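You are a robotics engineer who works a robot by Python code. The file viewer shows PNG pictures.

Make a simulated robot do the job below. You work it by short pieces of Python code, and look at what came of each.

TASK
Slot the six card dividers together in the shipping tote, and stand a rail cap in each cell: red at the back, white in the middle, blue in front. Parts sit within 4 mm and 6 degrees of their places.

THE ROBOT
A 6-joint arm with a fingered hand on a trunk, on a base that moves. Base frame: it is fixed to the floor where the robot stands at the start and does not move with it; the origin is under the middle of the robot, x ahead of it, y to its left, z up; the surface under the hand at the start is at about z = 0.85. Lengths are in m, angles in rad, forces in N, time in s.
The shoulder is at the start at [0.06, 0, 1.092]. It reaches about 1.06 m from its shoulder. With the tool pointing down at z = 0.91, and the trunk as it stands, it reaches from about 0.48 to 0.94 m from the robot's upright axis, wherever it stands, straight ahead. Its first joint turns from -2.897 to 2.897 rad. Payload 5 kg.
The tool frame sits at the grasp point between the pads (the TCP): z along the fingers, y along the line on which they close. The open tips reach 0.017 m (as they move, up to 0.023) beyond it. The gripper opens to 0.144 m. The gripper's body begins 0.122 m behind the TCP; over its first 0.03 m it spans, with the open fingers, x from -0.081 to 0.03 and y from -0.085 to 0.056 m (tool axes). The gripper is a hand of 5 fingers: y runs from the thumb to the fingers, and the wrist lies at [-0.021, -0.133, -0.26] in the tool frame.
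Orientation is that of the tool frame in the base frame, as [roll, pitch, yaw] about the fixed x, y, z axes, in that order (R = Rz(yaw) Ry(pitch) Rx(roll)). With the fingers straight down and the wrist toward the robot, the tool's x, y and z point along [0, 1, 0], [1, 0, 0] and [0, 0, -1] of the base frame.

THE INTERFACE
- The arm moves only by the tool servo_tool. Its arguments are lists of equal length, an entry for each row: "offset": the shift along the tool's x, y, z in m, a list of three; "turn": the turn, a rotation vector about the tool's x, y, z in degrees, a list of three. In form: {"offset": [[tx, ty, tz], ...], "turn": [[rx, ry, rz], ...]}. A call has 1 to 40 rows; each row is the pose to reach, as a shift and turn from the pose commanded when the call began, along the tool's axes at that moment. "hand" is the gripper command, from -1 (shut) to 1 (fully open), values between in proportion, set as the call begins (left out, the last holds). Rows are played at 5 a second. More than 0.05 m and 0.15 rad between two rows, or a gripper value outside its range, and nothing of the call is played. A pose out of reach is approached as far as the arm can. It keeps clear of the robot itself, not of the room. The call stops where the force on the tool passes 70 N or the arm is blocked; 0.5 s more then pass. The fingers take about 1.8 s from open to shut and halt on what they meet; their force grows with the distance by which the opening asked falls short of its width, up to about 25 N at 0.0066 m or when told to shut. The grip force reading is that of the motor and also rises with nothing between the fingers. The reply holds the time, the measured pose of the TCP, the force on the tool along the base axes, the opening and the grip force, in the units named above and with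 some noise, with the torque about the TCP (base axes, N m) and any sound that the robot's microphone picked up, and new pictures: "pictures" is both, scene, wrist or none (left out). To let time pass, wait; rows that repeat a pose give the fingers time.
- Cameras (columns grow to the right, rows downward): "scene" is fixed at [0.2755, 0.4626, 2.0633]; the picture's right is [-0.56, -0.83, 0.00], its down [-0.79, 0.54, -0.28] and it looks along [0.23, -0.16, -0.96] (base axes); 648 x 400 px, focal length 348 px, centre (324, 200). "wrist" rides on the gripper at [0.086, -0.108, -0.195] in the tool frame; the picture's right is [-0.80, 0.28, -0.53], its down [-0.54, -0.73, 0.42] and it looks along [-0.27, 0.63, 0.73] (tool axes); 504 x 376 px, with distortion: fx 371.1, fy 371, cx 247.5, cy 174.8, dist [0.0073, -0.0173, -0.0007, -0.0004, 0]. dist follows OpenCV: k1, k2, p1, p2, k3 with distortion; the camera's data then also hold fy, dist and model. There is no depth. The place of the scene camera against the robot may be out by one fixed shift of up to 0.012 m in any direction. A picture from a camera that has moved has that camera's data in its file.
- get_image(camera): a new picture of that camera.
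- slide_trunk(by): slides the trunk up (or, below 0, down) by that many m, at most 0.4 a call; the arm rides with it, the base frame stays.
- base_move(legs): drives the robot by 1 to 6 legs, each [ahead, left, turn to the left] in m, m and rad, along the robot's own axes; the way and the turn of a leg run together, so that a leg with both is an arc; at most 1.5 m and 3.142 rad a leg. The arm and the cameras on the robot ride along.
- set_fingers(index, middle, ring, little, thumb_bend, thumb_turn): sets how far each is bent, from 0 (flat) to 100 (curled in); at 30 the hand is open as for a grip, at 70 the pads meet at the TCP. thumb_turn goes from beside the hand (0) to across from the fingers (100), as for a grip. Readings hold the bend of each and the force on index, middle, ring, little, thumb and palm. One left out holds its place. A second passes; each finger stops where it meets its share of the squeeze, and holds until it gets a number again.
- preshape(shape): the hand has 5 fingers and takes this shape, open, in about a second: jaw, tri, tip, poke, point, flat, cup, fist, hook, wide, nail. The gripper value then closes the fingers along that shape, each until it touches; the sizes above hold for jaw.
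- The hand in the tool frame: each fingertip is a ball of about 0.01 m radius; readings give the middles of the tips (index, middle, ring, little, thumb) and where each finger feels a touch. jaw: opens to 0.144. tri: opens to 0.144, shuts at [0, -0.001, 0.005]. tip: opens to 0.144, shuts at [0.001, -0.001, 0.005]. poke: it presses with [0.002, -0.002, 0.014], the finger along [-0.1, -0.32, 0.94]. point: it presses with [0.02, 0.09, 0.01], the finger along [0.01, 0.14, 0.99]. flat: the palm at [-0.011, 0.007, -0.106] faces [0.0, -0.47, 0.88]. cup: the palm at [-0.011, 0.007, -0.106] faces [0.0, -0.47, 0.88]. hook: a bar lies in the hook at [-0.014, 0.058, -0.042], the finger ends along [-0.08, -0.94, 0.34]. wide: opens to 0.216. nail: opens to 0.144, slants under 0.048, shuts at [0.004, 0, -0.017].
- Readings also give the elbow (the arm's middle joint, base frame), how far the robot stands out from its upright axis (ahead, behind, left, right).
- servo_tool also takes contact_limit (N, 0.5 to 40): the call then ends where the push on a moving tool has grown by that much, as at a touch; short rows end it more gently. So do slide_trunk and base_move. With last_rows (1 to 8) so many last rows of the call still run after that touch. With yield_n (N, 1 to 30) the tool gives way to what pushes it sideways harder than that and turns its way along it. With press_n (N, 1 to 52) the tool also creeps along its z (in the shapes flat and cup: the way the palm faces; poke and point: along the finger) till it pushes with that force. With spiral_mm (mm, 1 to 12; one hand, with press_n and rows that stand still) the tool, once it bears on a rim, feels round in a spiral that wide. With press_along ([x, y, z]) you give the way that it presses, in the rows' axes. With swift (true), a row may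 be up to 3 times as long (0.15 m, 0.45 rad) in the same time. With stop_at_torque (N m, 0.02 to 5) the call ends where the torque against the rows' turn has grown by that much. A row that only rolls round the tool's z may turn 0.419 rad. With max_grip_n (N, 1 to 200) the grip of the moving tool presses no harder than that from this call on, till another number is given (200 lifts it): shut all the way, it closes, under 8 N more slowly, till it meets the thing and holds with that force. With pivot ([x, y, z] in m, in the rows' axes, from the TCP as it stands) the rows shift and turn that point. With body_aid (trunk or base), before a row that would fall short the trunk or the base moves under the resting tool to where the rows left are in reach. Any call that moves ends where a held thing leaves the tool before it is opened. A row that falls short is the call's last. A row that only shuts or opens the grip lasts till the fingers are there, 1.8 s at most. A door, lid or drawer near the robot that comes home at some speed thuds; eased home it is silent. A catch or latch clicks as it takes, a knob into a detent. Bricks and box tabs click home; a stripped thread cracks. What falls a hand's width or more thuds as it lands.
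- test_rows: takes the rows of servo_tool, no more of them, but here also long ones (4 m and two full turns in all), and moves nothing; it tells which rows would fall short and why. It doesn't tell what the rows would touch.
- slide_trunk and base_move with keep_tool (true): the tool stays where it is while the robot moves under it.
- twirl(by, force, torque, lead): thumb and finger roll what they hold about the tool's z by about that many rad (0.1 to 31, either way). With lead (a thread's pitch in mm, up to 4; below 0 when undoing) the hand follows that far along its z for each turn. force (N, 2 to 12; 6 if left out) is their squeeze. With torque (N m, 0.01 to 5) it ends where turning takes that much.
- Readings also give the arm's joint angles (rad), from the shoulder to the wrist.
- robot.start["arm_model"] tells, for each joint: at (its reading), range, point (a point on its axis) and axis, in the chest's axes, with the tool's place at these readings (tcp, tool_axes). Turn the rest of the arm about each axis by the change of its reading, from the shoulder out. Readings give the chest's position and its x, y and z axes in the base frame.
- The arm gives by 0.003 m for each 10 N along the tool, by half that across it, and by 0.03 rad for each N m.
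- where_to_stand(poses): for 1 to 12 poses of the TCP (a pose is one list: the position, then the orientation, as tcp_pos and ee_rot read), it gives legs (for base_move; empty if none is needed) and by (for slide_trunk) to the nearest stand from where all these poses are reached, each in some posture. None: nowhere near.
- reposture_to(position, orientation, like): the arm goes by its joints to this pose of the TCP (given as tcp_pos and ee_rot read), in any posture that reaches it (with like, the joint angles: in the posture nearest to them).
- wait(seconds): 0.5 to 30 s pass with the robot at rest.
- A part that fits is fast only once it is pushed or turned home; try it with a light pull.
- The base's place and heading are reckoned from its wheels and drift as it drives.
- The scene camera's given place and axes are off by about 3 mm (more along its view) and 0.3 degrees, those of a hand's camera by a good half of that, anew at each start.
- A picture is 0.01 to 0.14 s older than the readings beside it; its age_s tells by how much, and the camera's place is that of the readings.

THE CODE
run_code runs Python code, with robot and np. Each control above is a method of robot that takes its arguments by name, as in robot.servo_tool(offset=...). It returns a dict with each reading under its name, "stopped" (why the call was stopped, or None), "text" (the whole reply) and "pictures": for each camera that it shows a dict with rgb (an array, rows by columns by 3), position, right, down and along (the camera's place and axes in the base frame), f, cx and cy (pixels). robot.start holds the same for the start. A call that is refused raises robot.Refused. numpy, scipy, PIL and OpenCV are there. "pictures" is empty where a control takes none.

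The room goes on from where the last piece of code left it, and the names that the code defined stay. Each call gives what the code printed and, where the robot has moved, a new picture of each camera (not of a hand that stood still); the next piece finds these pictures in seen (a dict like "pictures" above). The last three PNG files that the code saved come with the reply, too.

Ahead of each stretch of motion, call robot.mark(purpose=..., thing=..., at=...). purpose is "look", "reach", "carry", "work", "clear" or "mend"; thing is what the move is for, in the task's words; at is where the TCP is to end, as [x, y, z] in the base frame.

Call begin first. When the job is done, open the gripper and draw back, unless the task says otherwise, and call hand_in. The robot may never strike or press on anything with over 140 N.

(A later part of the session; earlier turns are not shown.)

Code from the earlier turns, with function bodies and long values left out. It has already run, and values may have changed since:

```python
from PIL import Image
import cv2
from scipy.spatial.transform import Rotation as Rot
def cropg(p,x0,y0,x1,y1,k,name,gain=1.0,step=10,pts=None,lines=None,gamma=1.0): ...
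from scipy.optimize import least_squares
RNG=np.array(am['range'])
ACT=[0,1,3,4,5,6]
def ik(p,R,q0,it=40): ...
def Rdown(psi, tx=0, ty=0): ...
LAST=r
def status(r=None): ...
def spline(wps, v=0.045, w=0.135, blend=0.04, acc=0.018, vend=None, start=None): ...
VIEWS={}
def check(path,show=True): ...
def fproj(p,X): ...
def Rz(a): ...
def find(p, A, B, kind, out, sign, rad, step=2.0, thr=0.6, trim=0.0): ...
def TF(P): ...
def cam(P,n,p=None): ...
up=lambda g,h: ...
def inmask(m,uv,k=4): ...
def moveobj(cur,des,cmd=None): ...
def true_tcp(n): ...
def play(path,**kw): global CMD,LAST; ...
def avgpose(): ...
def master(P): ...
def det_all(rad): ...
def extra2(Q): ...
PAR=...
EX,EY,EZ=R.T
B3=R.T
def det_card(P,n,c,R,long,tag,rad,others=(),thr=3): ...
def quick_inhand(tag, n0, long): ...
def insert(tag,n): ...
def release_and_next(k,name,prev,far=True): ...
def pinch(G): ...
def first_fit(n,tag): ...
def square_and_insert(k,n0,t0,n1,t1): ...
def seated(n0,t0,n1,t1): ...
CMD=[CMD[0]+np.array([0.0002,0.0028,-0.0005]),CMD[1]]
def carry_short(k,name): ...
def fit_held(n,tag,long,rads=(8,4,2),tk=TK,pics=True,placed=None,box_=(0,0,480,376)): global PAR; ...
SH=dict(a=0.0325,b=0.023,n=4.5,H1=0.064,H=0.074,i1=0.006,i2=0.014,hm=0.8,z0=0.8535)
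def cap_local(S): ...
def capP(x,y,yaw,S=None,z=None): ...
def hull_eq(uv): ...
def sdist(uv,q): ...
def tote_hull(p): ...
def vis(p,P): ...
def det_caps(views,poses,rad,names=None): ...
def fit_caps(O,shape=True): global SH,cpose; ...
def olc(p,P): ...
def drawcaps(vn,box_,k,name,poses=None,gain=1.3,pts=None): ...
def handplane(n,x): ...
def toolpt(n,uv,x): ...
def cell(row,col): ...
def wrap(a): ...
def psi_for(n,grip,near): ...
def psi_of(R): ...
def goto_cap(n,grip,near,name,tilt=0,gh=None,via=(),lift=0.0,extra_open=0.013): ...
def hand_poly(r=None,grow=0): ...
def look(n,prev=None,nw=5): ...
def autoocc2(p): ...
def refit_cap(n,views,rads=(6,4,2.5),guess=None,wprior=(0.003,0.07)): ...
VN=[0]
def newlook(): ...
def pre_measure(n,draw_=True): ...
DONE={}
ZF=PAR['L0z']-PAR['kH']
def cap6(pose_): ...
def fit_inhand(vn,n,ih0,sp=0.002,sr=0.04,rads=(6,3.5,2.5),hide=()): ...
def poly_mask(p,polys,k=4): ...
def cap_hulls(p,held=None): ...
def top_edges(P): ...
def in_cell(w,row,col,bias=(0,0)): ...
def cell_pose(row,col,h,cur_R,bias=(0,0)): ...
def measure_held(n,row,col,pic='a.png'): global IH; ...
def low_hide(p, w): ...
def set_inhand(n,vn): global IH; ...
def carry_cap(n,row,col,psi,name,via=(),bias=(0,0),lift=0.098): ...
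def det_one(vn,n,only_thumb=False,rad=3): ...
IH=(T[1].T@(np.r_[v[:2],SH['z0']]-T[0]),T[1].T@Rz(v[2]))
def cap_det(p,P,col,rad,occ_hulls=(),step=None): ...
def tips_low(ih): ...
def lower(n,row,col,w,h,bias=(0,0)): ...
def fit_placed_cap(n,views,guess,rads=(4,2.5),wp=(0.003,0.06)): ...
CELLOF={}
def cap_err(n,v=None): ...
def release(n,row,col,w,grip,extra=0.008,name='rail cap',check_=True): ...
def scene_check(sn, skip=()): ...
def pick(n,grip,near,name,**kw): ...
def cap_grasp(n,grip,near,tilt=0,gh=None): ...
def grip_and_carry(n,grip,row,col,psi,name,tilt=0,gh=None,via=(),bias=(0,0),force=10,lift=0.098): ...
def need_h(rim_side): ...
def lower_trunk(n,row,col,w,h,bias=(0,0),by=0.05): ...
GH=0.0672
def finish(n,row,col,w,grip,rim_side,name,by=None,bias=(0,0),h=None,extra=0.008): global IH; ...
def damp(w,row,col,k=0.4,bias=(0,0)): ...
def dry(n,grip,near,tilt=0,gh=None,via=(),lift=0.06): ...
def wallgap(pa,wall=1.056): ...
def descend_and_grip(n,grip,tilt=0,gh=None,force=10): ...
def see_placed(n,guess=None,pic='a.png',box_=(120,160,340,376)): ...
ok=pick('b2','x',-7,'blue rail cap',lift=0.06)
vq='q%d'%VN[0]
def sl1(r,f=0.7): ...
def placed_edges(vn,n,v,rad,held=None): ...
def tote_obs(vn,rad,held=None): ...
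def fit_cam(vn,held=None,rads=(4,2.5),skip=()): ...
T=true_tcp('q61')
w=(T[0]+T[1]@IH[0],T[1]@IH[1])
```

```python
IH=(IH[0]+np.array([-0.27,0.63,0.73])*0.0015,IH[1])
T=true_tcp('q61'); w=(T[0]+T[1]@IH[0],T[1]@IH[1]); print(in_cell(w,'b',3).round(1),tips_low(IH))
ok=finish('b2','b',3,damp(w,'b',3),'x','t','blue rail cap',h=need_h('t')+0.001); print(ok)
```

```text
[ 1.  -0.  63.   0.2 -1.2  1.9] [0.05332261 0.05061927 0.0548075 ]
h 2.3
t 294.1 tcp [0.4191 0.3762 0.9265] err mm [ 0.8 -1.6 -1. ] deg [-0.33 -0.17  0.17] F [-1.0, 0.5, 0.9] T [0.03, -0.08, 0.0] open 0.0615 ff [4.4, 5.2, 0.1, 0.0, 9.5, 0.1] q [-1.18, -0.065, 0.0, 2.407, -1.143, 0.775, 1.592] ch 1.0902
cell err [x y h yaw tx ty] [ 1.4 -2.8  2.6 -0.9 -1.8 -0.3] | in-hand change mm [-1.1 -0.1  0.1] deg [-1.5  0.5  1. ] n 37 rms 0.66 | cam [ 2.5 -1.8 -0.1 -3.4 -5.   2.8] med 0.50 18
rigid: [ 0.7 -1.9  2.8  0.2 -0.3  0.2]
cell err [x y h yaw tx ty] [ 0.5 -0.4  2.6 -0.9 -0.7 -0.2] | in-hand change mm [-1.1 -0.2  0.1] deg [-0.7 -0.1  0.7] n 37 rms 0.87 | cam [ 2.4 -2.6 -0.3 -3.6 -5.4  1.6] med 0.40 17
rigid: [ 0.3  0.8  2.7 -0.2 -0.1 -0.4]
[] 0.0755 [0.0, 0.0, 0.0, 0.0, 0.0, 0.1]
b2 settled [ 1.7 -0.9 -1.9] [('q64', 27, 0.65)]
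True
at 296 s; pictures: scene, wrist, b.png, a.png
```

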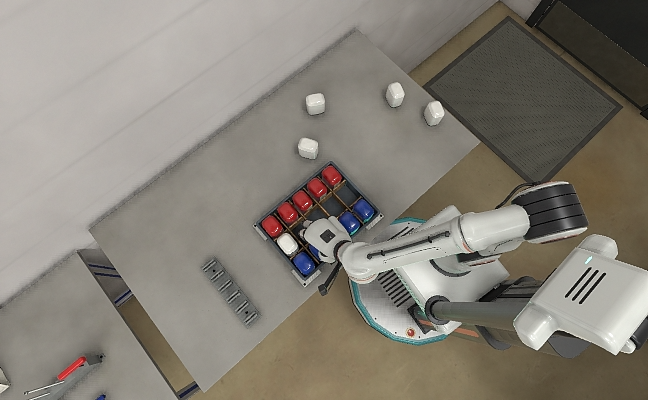

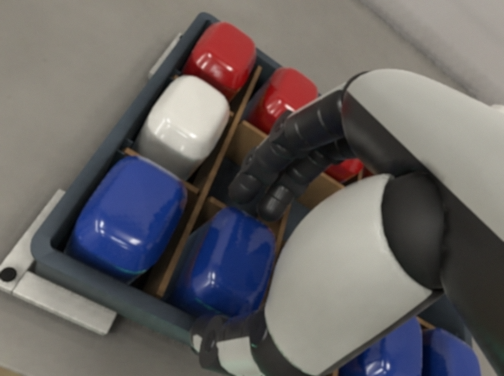

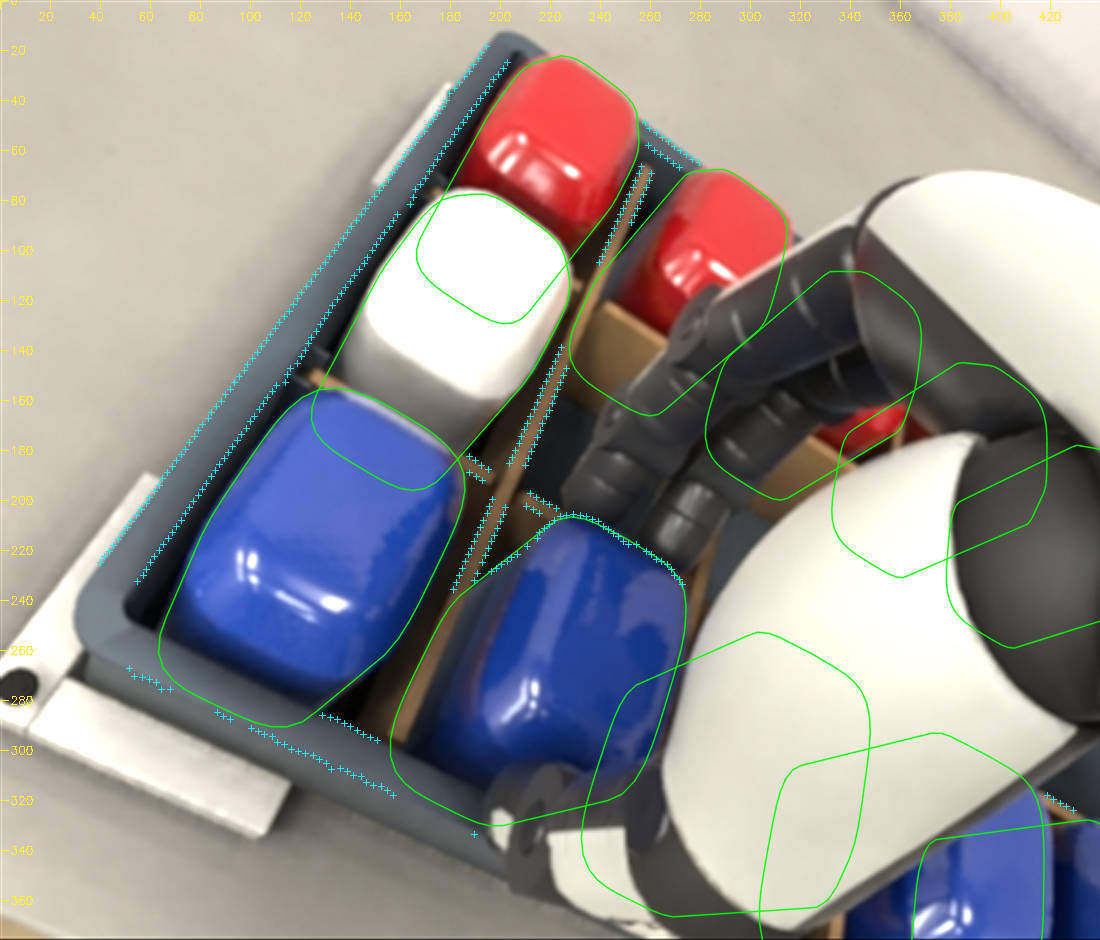

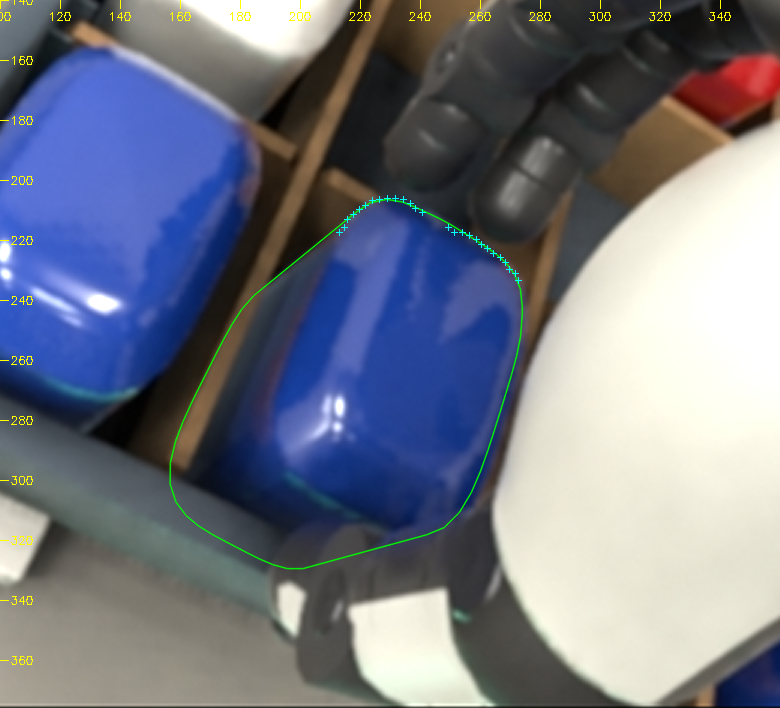

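```python
print({k:LAST[k] for k in LAST if 'bend' in k or 'shape' in k}); print(LAST['text'])
def sim_chain(items):
    q=np.array(LAST['joint angles']); cur=CMD; ch=np.array(LAST['chest position'])
    for n,near,col in items:
        G=cap_grasp(n,'y',near,0,GH+0.0015)
        p1=spline([up(cur,0.06),up(G,0.058),up(G,0.034),G],blend=0.045,acc=0.015,vend=0.01,start=cur)
        c,R=TF(PAR); x,y=cell('w',col); H=(c+R@[x,y,ZF+0.063+0.069],Rdown(97.4))
        p2=spline([up(G,0.098),up(H,0.036),H,up(H,-0.058)],blend=0.04,acc=0.015,vend=0.01,start=G)
        for nm,pa in (('reach',p1),('carry',p2)):
            J=[]
            for p,Rr in pa:
                q,e=ik(np.array(p)-ch,Rr,q,it=30); J.append(np.r_[q[ACT],e])
            J=np.array(J); print(n,nm,round(psi_of(G[1])),len(pa),'min',J.min(0).round(2)[:6],'max',J.max(0).round(2),'step',np.abs(np.diff(J[:,:6],axis=0)).max(0).round(2),'end',J[-1,:6].round(2))
        cur=p2[-1]
sim_chain([('w2',-19,3),('w1',130,2),('w4',77,1),('w5',74,0)]); print(RNG)
```

```text
{'shape': 'tri', 'bend': [49.0, 49.0, 96.0, 96.0, 49.0, 100.0]}
clock: 296.3
tcp_pos: [0.4181, 0.3776, 0.9254]
ee_rot: [-3.119, -0.043, 1.686]
force: [-0.2, -0.5, 0.4]
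mean force: [-0.03, 0.05, 0.64]
wrist_torque: [-0.02, -0.04, 0.03]
opening: 0.0755
gripper_force: 0.1
shape: tri
bend: [49.0, 49.0, 96.0, 96.0, 49.0, 100.0]
finger forces: [0.0, 0.0, 0.0, 0.0, 0.0, 0.1]
fingertips: [[0.0135, 0.0463, 0.006], [-0.0114, 0.0477, 0.0053], [-0.0352, -0.0082, -0.08], [-0.051, -0.0119, -0.0882], [0.0, -0.0493, 0.0039]]
joint angles: [-1.178, -0.061, 0.0, 2.405, -1.136, 0.763, 1.602]
elbow: [0.1723, 0.0342, 1.4457]
joints allow a turn about the tool's z of: [2.967, -0.524]
trunk travel left (down, up): [-0.5, 0.09]
robot x, y, heading: [0.1037, 0.0166, -0.0]
stands out: [0.411, 0.319, 0.441, 0.319]
chest position: [0.105, 0.0191, 1.0902]
chest axes: [[1.0, -0.0023, 0.0], [0.0023, 1.0, -0.0012], [0.0, 0.0012, 1.0]]
w2 reach -19 18 min [-1.18 -0.17  1.52 -1.09  0.58  0.65] max [-0.14  0.58  2.38 -0.69  0.87  1.52  0.  ] step [0.11 0.08 0.12 0.05 0.07 0.12] end [-0.14  0.58  1.54 -0.75  0.58  0.78]
w2 carry -19 22 min [-0.58  0.04  1.46 -0.73  0.54 -2.  ] max [-0.14  0.56  2.09  0.66  1.06  0.74  0.  ] step [0.06 0.08 0.09 0.16 0.09 0.23] end [-0.58  0.2   2.09  0.66  0.89 -2.  ]
w1 reach 131 12 min [-0.58  0.13  1.04 -0.13  0.92 -2.87] max [-0.15  0.86  2.08  0.63  2.02 -1.91  0.  ] step [0.08 0.12 0.19 0.12 0.16 0.15] end [-0.15  0.86  1.07 -0.1   1.94 -2.86]
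w1 carry 131 13 min [-0.43  0.03  0.96 -0.2   0.98 -2.89] max [-0.15  0.85  2.17  0.62  2.15 -2.02  0.  ] step [0.07 0.15 0.22 0.13 0.18 0.15] end [-0.43  0.14  2.17  0.62  0.98 -2.14]
w4 reach 77 18 min [-0.43  0.04  1.16  0.04  1.01 -2.59] max [ 0.54  0.8   2.15  0.59  1.81 -2.06  0.  ] step [0.1  0.09 0.14 0.06 0.08 0.07] end [ 0.54  0.8   1.18  0.09  1.71 -2.59]
w4 carry 77 18 min [-0.27 -0.04  1.09 -0.01  1.08 -2.59] max [ 0.54  0.78  2.21  0.55  1.91 -2.16  0.  ] step [0.11 0.11 0.16 0.07 0.1  0.07] end [-0.27  0.1   2.21  0.55  1.08 -2.28]
w5 reach 74 17 min [-0.27 -0.02  1.53  0.    1.11 -2.79] max [ 0.78  0.58  2.2   0.52  1.78 -2.21  0.  ] step [0.11 0.08 0.11 0.06 0.08 0.08] end [ 0.78  0.58  1.55  0.06  1.67 -2.79]
w5 carry 74 18 min [-0.11 -0.05  1.47 -0.04  1.19 -2.79] max [ 0.78  0.56  2.22  0.46  1.87 -2.32  0.  ] step [0.11 0.08 0.11 0.06 0.1  0.07] end [-0.11  0.09  2.22  0.46  1.19 -2.41]
[[-2.86234  2.86234]
 [-1.46608  2.05949]
 [ 0.       0.     ]
 [ 0.03491  2.56563]
 [-2.86234  2.86234]
 [-2.86234  2.86234]
 [-3.00197  3.00197]]
at 296 s; pictures: none, as the robot has not moved
```

```python
GW=GH+0.0012
ok=pick('w2','y',-19,'white rail cap',lift=0.06,gh=GW); print(ok)
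```

```text
rows 17 ok | min [-1.18 -0.17  1.51 -1.09  0.6   0.65] max [-0.14  0.54  2.38 -0.69  0.87  1.52  0.  ] step [0.12 0.08 0.11 0.05 0.07 0.12]
t 300.7 tcp [0.8889 0.0776 0.9551] err mm [ 1.1 -3.9 -1.1] deg [-0.1  -0.12  0.35] F [0.0, 0.4, -1.2] T [-0.01, -0.01, 0.0] open 0.063 ff [0.0, 0.1, 0.0, 0.0, 0.1, 0.0] q [-0.141, 0.536, 0.0, 1.525, -0.707, 0.639, 0.689] ch 1.0915
w2 shift mm [-0.8 -0.6] deg -2.5 [('q65', 94, 0.55), ('q65_s', 33, 0.35)]
doubt: [] | placed by scene:  b3[0.3 0.4 1.2] b1[-0.  -1.   2.4] b4[ 0.4 -1.7  2.4] r3[ 0.2 -0.4  0.9] r1[0.2 0.9 2.4] r2[-1.4  1.6  0.9] w3[0.6 0.9 0.2] r4[-1.2  1.   4.7] b5[-1.3  0.1  3.9] r5[ 0.9 -1.   2.8] b2[ 0.6 -2.2  1.8]
True
at 301 s; pictures: scene, wrist, a.png
```

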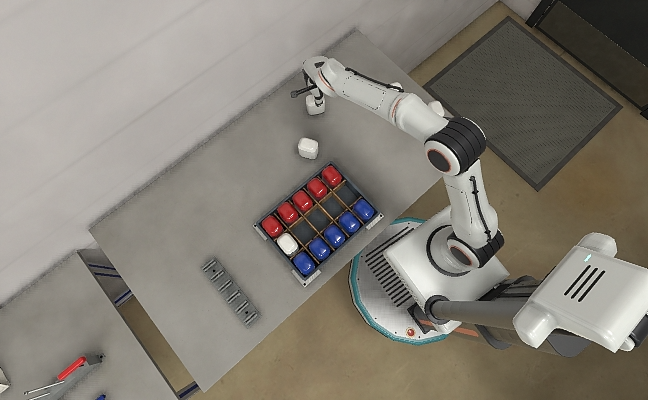

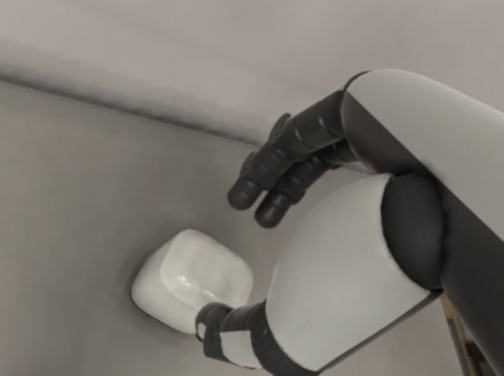

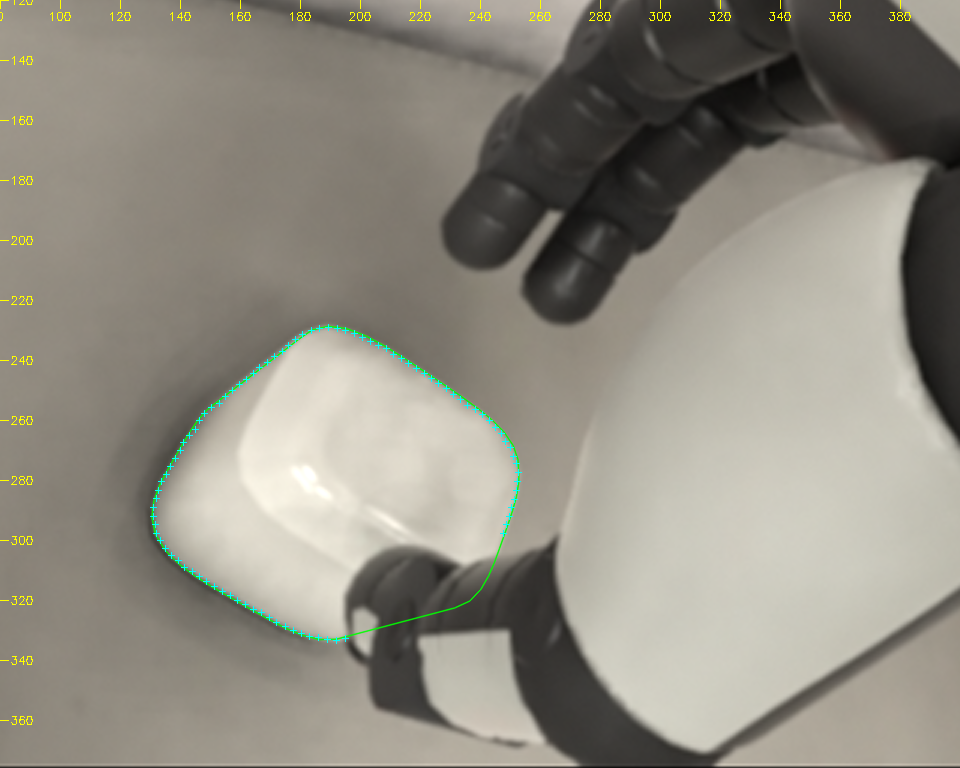

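```python
v,O,info=fit_placed_cap('b2',['q64','q65_s'],DONE['b2'],(4,2.5),(0.004,0.05)); print('b2',cap_err('b2',v),info); DONE['b2']=v
w=grip_and_carry('w2','y','w',3,97.4,'white rail cap',gh=GW)
print(tips_low(IH)+0.0092, LAST['bend'], LAST['fingertips'])
```

```text
b2 [ 1.6 -1.9  2.3] [('q64', 30, 0.81), ('q65_s', 35, 0.39)]
grasp err [ 0.1  1.9 -0.1]
t 303.5 tcp [0.8879 0.0821 0.9215] err mm [ 2.  -1.7 -1.5] deg [-0.32 -0.03  0.04] F [-0.1, 0.3, 0.2] T [0.02, -0.01, -0.01] open 0.0459 ff [3.8, 4.7, 0.0, 0.0, 8.4, 0.0] q [-0.161, 0.579, 0.0, 1.546, -0.812, 0.616, 0.862] ch 1.0915
[[0.0123, 0.0332, 0.0058], [-0.0115, 0.0332, 0.0047], [-0.0352, -0.0101, -0.082], [-0.0505, -0.0111, -0.092], [0.0011, -0.0323, 0.0036]] 10.4 ['touch: [[0.0117, 0.0248, 0.0056], [-0.0117, 0.025, 0.0047], -, -, [-0.0008, -0.0256, 0.0054]]']
on grip, cap moved [1.5 0.  0. ] [('q66', 76, 0.49)]
foot in tool [-0.8  0.1 67.9]
tip bottoms above foot [52.9 54.1 55.1]
rows 21 ok | min [-0.59  0.02  1.47 -0.79  0.53 -1.88] max [-0.16  0.56  2.05  0.54  1.04  0.83  0.  ] step [0.05 0.08 0.09 0.16 0.09 0.24]
t 308.1 tcp [0.4967 0.3894 0.9856] err mm [ 0.5 -0.5 -2.1] deg [-0.05 -0.16  0.12] F [0.8, -0.8, -0.3] T [0.0, -0.03, 0.0] open 0.0441 ff [3.4, 5.9, 0.0, 0.0, 9.2, 0.0] q [-0.581, 0.099, 0.0, 2.053, 0.543, 0.986, -1.89] ch 1.091
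cell err [x y h yaw tx ty] [ 2.6 -0.2 60.4 -0.7  0.2 -0.9] | in-hand change mm [ 0.5 -1.1  0.3] deg [-0.9  0.3  0.7] n 91 rms 0.42 | cam [1.5 1.3 0.7 0.9 1.9 2.5] med 0.23 17
[0.06119416 0.06354609 0.06513552] [58.0, 58.0, 100.0, 100.0, 58.0, 100.0] [[0.0119, 0.0324, 0.0064], [-0.0125, 0.0315, 0.0043], [-0.0347, -0.0069, -0.0929], [-0.0519, -0.0077, -0.1002], [-0.0001, -0.0336, 0.0035]]
at 308 s; pictures: scene, wrist, a.png
```

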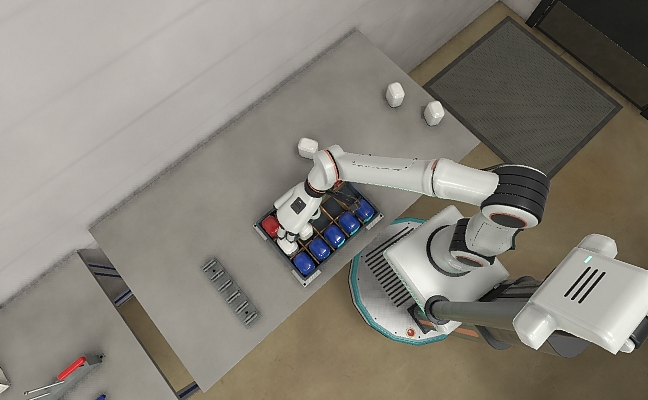

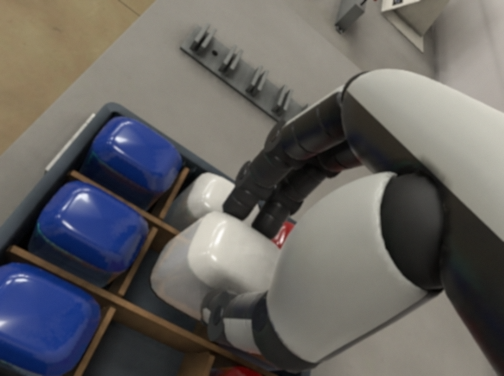

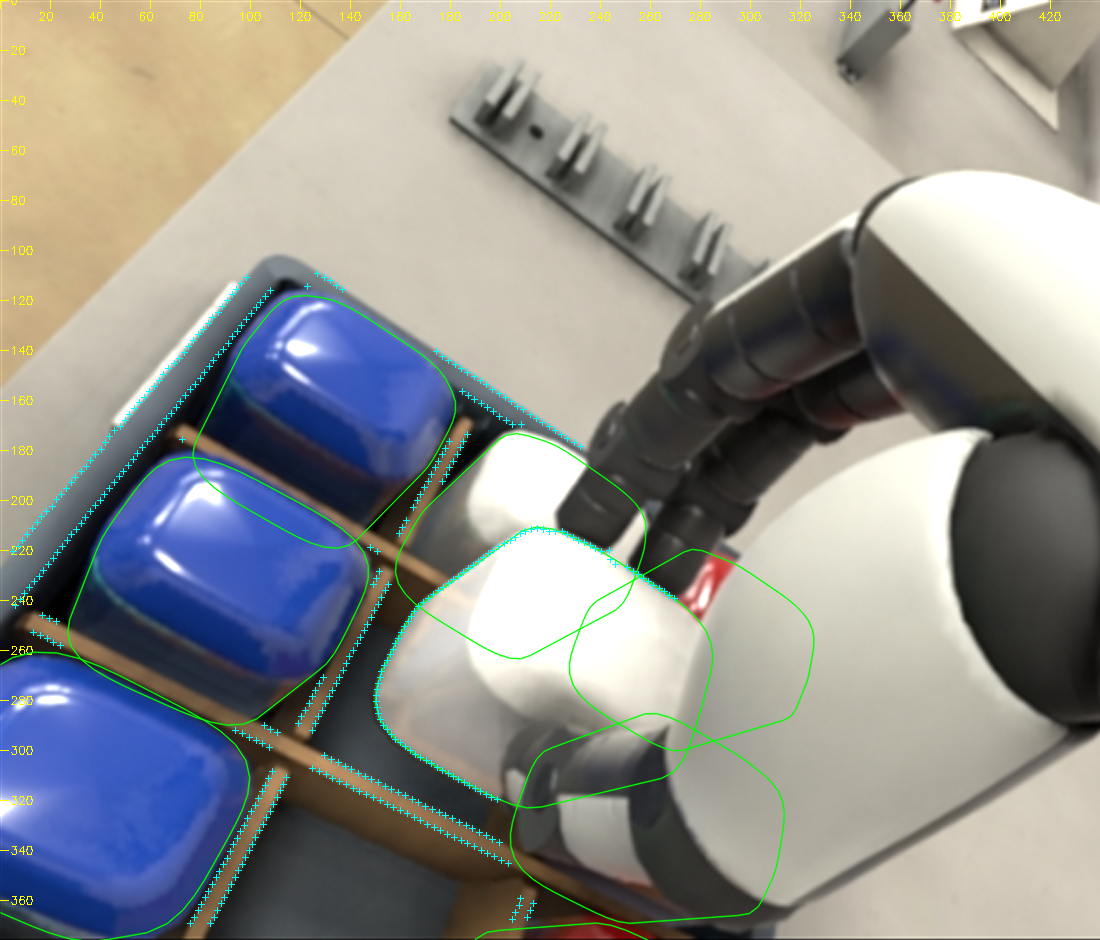

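```python
from scipy.spatial import ConvexHull
def gap_to(m,T,dz=0.0,r=0.0086):
    # clearance of the two distal phalanges to the placed cap m
    H=ConvexHull(capP(*DONE[m],z=ZF)).equations; t=np.array(LAST['fingertips'])[:2]; out=[]
    for tp in t:
        ax=tp+np.linspace(0,0.025,11)[:,None]*np.array([0,np.sin(np.radians(25)),-np.cos(np.radians(25))]); X=T[0]+ax@T[1].T+[0,0,dz]
        out.append(((X@H[:,:3].T+H[:,3]).max(1)-r).min())
    return (np.array(out)*1e3).round(1)
def rigid(n,row,col,nb=None,pic='a.png'):
    global IH
    ih=IH; w2,rms,ne=measure_held(n,row,col,pic); IH=ih; T=true_tcp('q%d'%VN[0]); w=(T[0]+T[1]@IH[0],T[1]@IH[1])
    print('rigid',in_cell(w,row,col).round(1),'true-nominal tcp',(B3@(T[0]-avgpose()[0])*1e3).round(1),'gap',gap_to(nb,T) if nb else None,'ff',LAST['finger forces']); return w,T
vq='q%d'%VN[0]
for m in ['b5','b2','b1']:
    v,O,info=fit_placed_cap(m,[vq],DONE[m],(4,2.5),(0.004,0.08)); print(m,cap_err(m,v),info)
ok=lower('w2','w',3,damp(w,'w',3,0.3),0.014)
w,T=rigid('w2','w',3,'w3')
for dz in (-0.004,-0.006,-0.008,-0.010): print(dz,gap_to('w3',T,dz))
```

```text
b5 [-1.7  2.2 -0.1] [('q67', 64, 0.83)]
b2 [ 1.1 -0.5 -0.2] [('q67', 81, 1.02)]
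b1 [ 1.6  0.3 -0.7] [('q67', 73, 0.57)]
t 309.4 tcp [0.4943 0.3887 0.9407] err mm [ 0.2 -1.7 -0.7] deg [-0.03  0.03 -0.11] F [-0.3, 0.4, 0.4] T [0.01, 0.02, -0.01] open 0.0441 ff [3.3, 5.8, 0.0, 0.0, 9.3, 0.0] q [-0.59, 0.169, 0.0, 2.091, 0.625, 0.899, -1.962] ch 1.091
cell err [x y h yaw tx ty] [ 0.5 -0.4 14.5 -0.3  0.7 -0.2] | in-hand change mm [0.2 0.  0. ] deg [-0.   0.3  0.1] n 40 rms 0.19 | cam [ 1.9  1.4  1.4  4.1 -0.5  3.8] med 0.30 16
rigid [ 0.8 -0.4 14.5 -0.2  0.4 -0.2] true-nominal tcp [ 1.9  1.1 -0.6] gap [5.7 6.9] ff [3.3, 5.8, 0.0, 0.0, 9.3, 0.0]
-0.004 [3.7 4.9]
-0.006 [2.6 3.8]
-0.008 [1.6 2.8]
-0.01 [0.8 1.8]
at 309 s; pictures: scene, wrist, a.png
```

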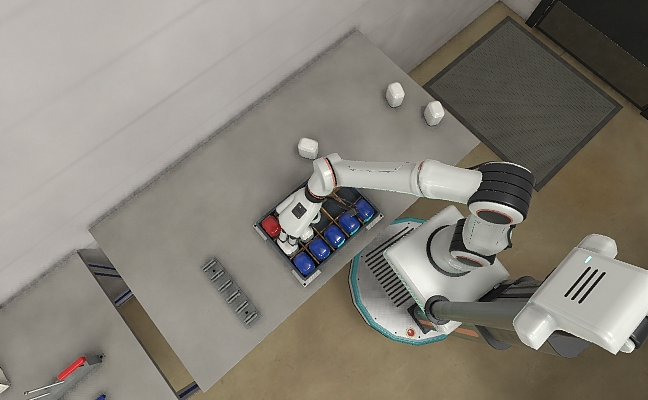

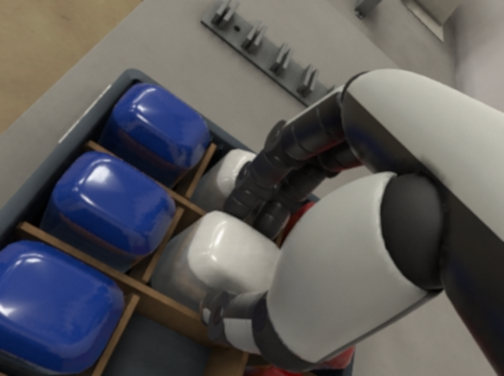

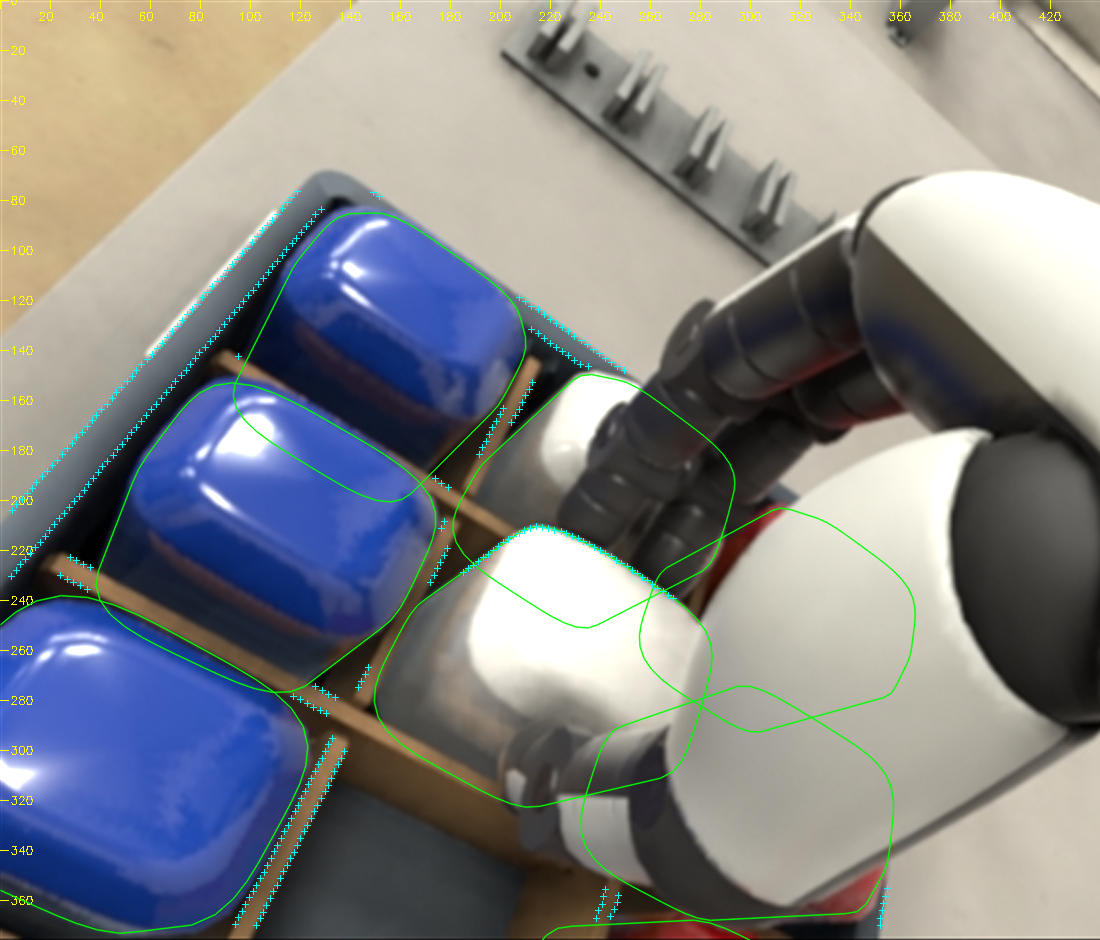

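```python
r_=play([up(CMD,-0.005),up(CMD,-0.0095)],contact_limit=2.5); status()
w,T=rigid('w2','w',3,'w3')
```

```text
STOPPED: stopped in row 2: the force on the tool changed by as much as was asked; the commanded pos
t 310.5 tcp [0.4943 0.3909 0.9351] err mm [0.2 0.5 0.2] deg [ 0.26  0.02 -0.11] F [0.1, -0.4, 1.1] T [0.07, 0.0, -0.03] open 0.0439 ff [3.3, 7.4, 0.0, 0.0, 9.5, 0.1] q [-0.592, 0.178, 0.0, 2.096, 0.646, 0.887, -1.977] ch 1.0909
cell err [x y h yaw tx ty] [ 0.9  0.8  8.8 -0.3  0.5 -0.3] | in-hand change mm [ 0.  -0.2  0.1] deg [0.1 0.2 0. ] n 38 rms 0.18 | cam [ 1.9  2.5  1.4  2.7 -1.2  4.6] med 0.36 16
rigid [ 1.   1.   8.9 -0.2  0.3 -0.4] true-nominal tcp [ 2.5 -0.  -1.1] gap [2.7 2.3] ff [3.3, 7.4, 0.0, 0.0, 9.5, 0.1]
at 311 s; pictures: scene, wrist, a.png
```

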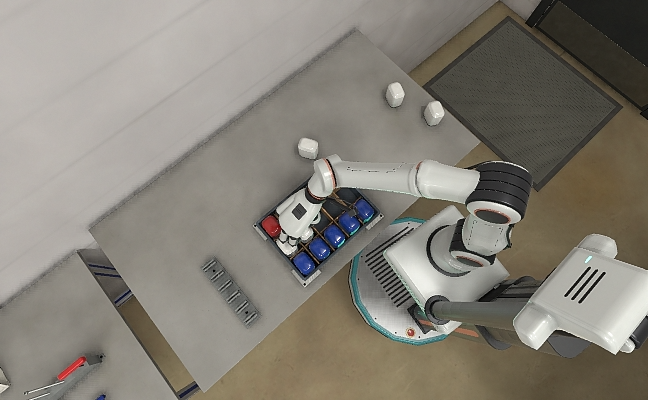

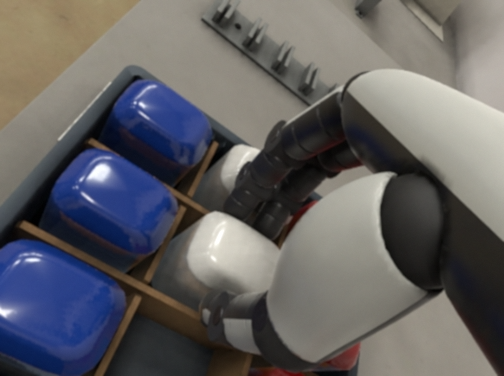

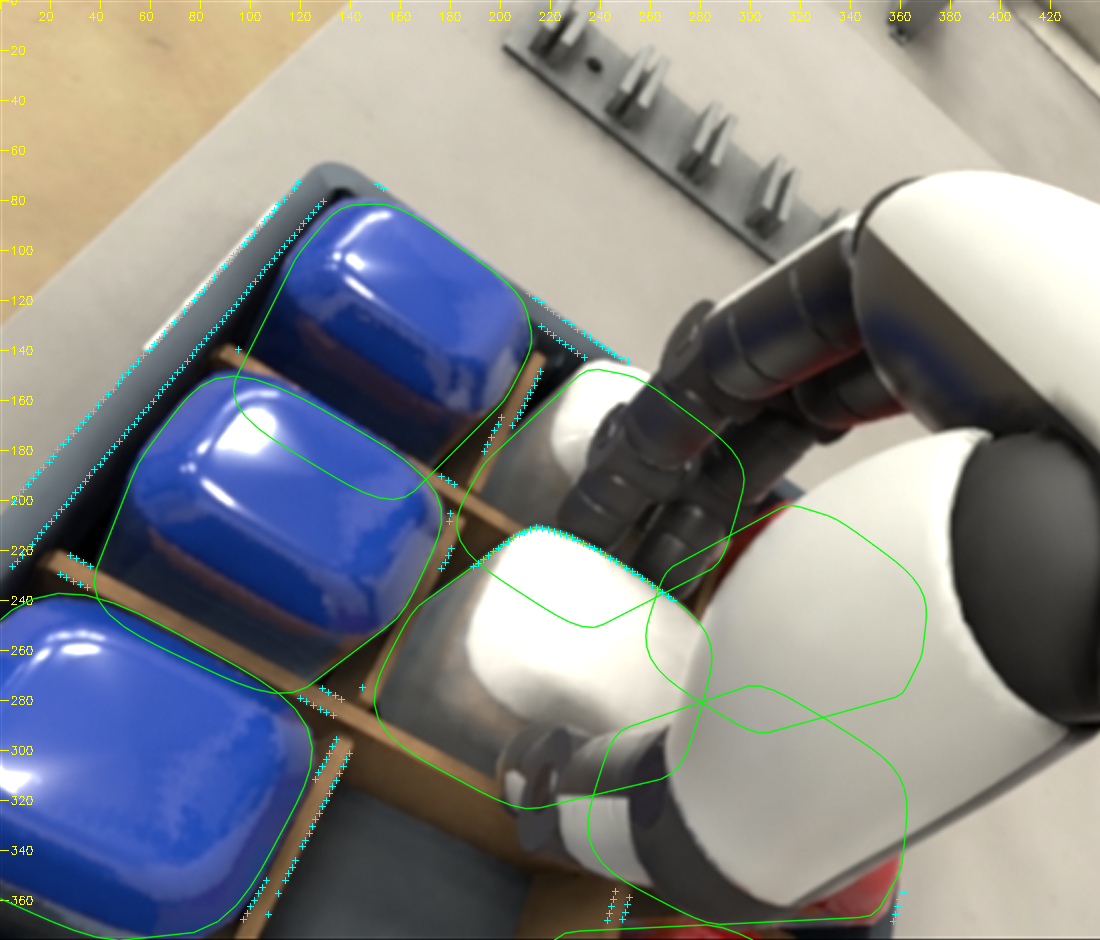

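```python
print([l for l in LAST['text'].split('\n') if l.startswith('touch') or l.startswith('fingertips')])
print([l for l in VIEWS['q68']['r']['text'].split('\n') if l.startswith('touch') or l.startswith('fingertips')])
ims=[]
for vn in ['q68','q69']:
    p=cam(PAR,vn); cropg(p,170,130,310,260,6,'t.png',gain=1.2,step=10,lines=[olc(p,capP(*DONE['w3'],z=ZF))]); ims.append(Image.open('t.png').copy())
im=Image.new('RGB',(ims[0].width*2,ims[0].height)); im.paste(ims[0],(0,0)); im.paste(ims[1],(ims[0].width,0)); im.save('a.png')
ims=[]
for vn in ['q65_s','q68_s','q69_s']:
    p=cam(PAR,vn); cropg(p,265,220,315,265,11,'t.png',gain=1.0,step=10,lines=[olc(p,capP(*DONE['w3'],z=ZF))]); ims.append(Image.open('t.png').copy())
im=Image.new('RGB',(ims[0].width*3,ims[0].height)); [im.paste(ims[i],(i*ims[0].width,0)) for i in range(3)]; im.save('b.png')
import os; os.remove('t.png')
```

```text
['fingertips: [[0.0122, 0.0322, 0.0049], [-0.0136, 0.0314, 0.0058], [-0.0347, -0.0069, -0.0929], [-0.0519, -0.0077, -0.1002], [-0.0001, -0.0336, 0.0035]]', 'touch: [[0.012, 0.0242, 0.0053], [-0.0121, 0.0268, 0.0044], -, -, [0.0004, -0.0255, 0.0065]]']
['fingertips: [[0.0119, 0.0324, 0.0064], [-0.0125, 0.0315, 0.0043], [-0.0347, -0.0069, -0.0929], [-0.0519, -0.0077, -0.1002], [-0.0001, -0.0336, 0.0035]]', 'touch: [[0.0116, 0.0233, 0.0064], [-0.0127, 0.0236, 0.0068], -, -, [0.0004, -0.0249, 0.0064]]']
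at 311 s; pictures: a.png, b.png
```

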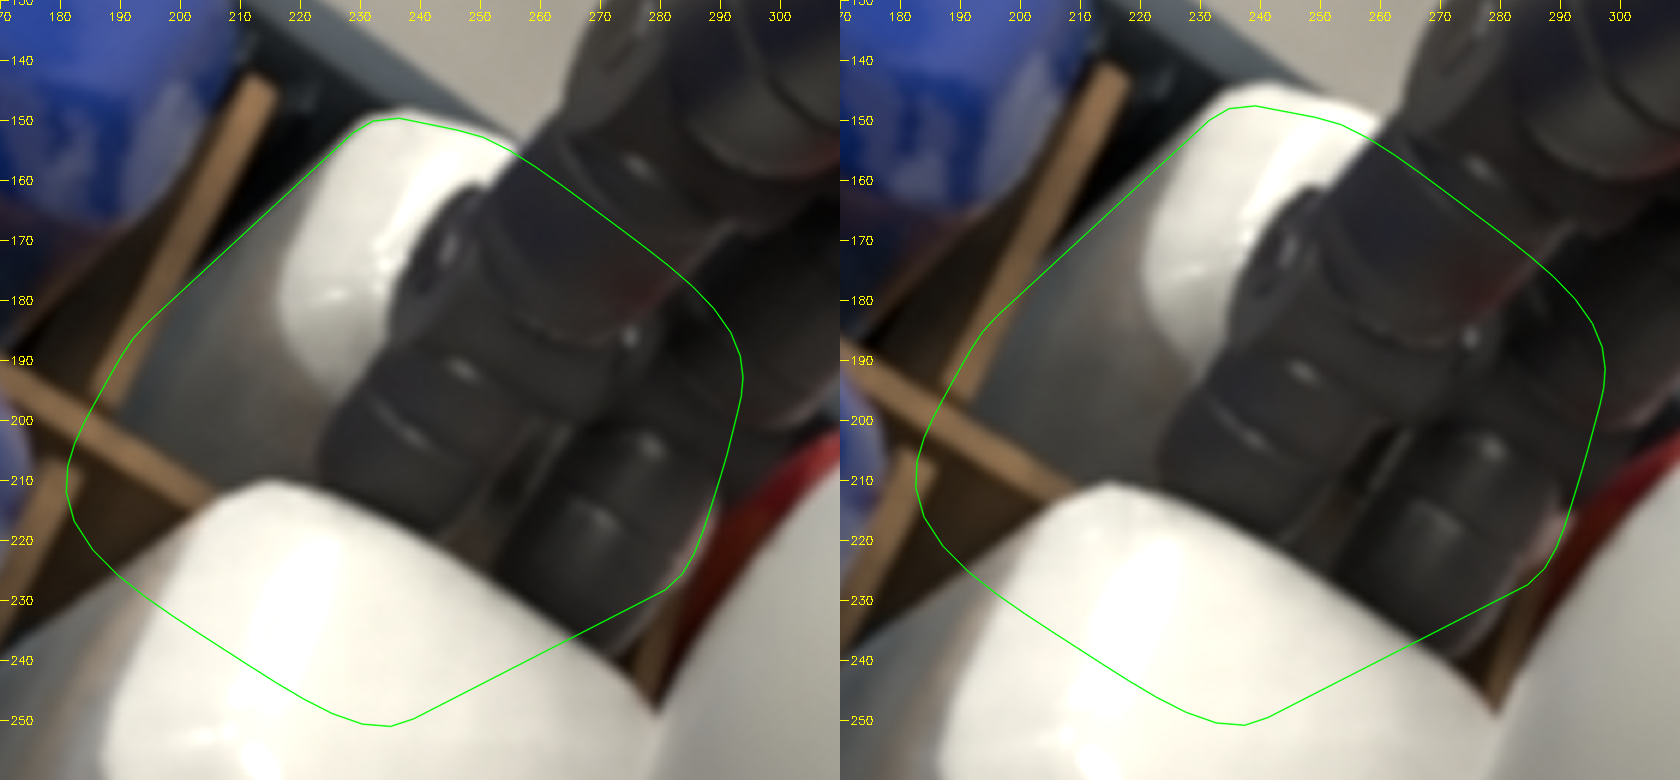

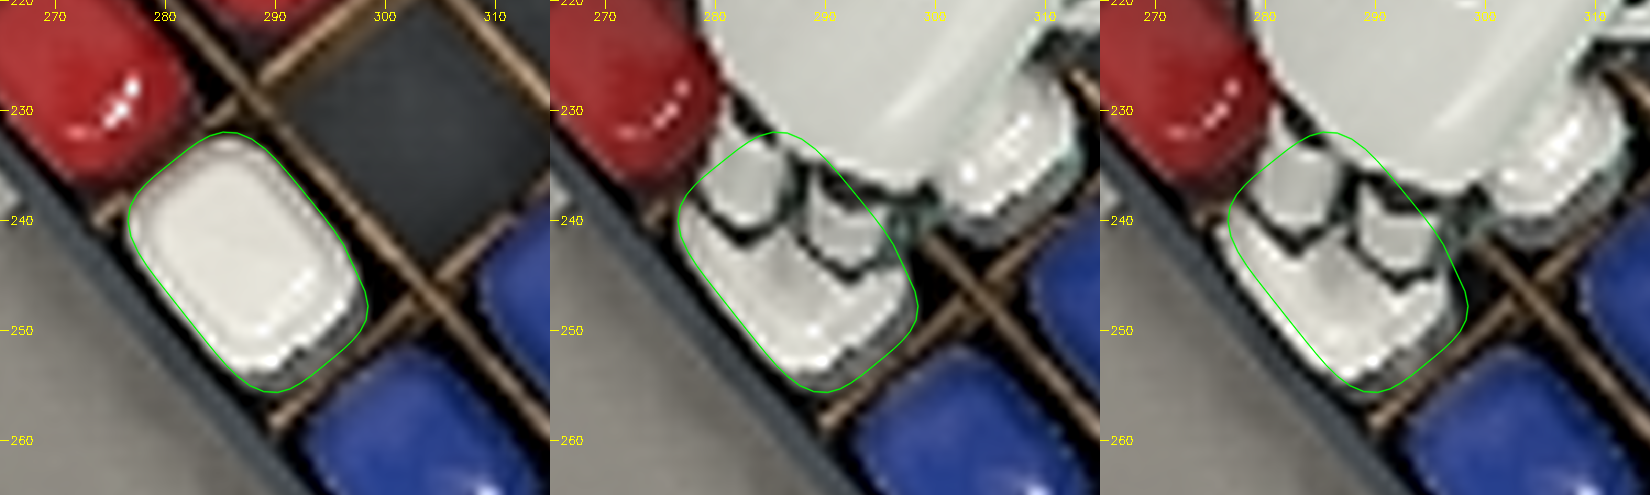

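```python
def lean_pose(row,col,h,th,cur_R,bias=(0,0)):
    p,R=cell_pose(row,col,h,cur_R,bias); piv=p-EY*SH['b']; Q=Rot.from_rotvec(EX*np.radians(th)).as_matrix()
    return piv+Q@(p-piv),Q@R
def edge_state(w,row,col):
    c,R=TF(PAR); x,y=cell(row,col); M=R.T@w[1]; s=np.sign(M[1,1]); e=R.T@(w[0]-s*w[1][:,1]*SH['b']-c)-[x,y-SH['b'],ZF]
    return np.r_[e*1e3,in_cell(w,row,col)[3:]].round(1)
robot.mark(purpose='carry',thing='white rail cap',at=(CMD[0]-0.007*EY).tolist())
g=moveobj(w,lean_pose('w',3,0.002,5.5,w[1],(0,0.0003))); print((B3@(g[0]-CMD[0])*1e3).round(1))
pa=spline([g],acc=0.016); print(len(pa),check(pa)); play(pa); status()
w,T=rigid('w2','w',3,'w3'); print('edge',edge_state(w,'w',3))
vq='q%d'%VN[0]
def pair(m,views,file='b.png',box_=None):
    ims=[]
    for vn in views:
        p=cam(PAR,vn); c,R=TF(PAR); x,y=cell(*CELLOF[m]); nom=np.array([*(c+R@[x,y,0])[:2],np.arctan2(R[1,0],R[0,0])]); u=fproj(p,np.array([[*nom[:2],0.92]]))[0].astype(int); hw=70 if 'dist' in p else 22
        x0,y0=max(0,u[0]-hw),max(0,min(u[1]-hw,p['rgbf'].shape[0]-2*hw))
        cropg(p,x0,y0,x0+2*hw,y0+2*hw,4 if 'dist' in p else 12,'t.png',gain=1.0,step=10,lines=[olc(p,capP(*nom,z=ZF))]); ims.append(Image.open('t.png').copy())
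    im=Image.new('RGB',(sum(i.width for i in ims),max(i.height for i in ims))); x=0
    for i in ims: im.paste(i,(x,0)); x+=i.width
    im.save(file); os.remove('t.png')
pair('w3',['q68_s',vq+'_s',vq])
```

```text
[-1.2 -7.3 -4.9]
rows 2 ok | min [-0.56  0.18  2.12  0.71  0.9  -2.18] max [-0.53  0.18  2.15  0.78  0.92 -2.07  0.  ] step [0.03 0.   0.03 0.07 0.02 0.1 ]
2 True
t 311.3 tcp [0.4944 0.3831 0.9293] err mm [ 0.5  0.  -0.7] deg [ 0.08 -0.02  0.17] F [0.0, -0.1, -0.8] T [0.01, -0.01, 0.05] open 0.0439 ff [3.4, 5.9, 0.1, 0.1, 9.3, 0.1] q [-0.531, 0.175, 0.0, 2.152, 0.784, 0.922, -2.182] ch 1.091
cell err [x y h yaw tx ty] [-0.7 -4.   5.   0.4  0.1 -5.1] | in-hand change mm [ 0.  -0.2  0.1] deg [ 0.1  0.1 -0. ] n 37 rms 0.17 | cam [ 2.4  0.3  0.5  1.1 -1.2  3.8] med 0.32 14
rigid [-0.6 -3.8  5.2  0.3 -0.  -5.2] true-nominal tcp [1.7 0.8 0.7] gap [8.8 8.1] ff [3.4, 5.9, 0.1, 0.1, 9.3, 0.1]
edge [-0.5 -1.   2.9  0.3 -0.  -5.2]
at 311 s; pictures: scene, wrist, a.png, b.png
```

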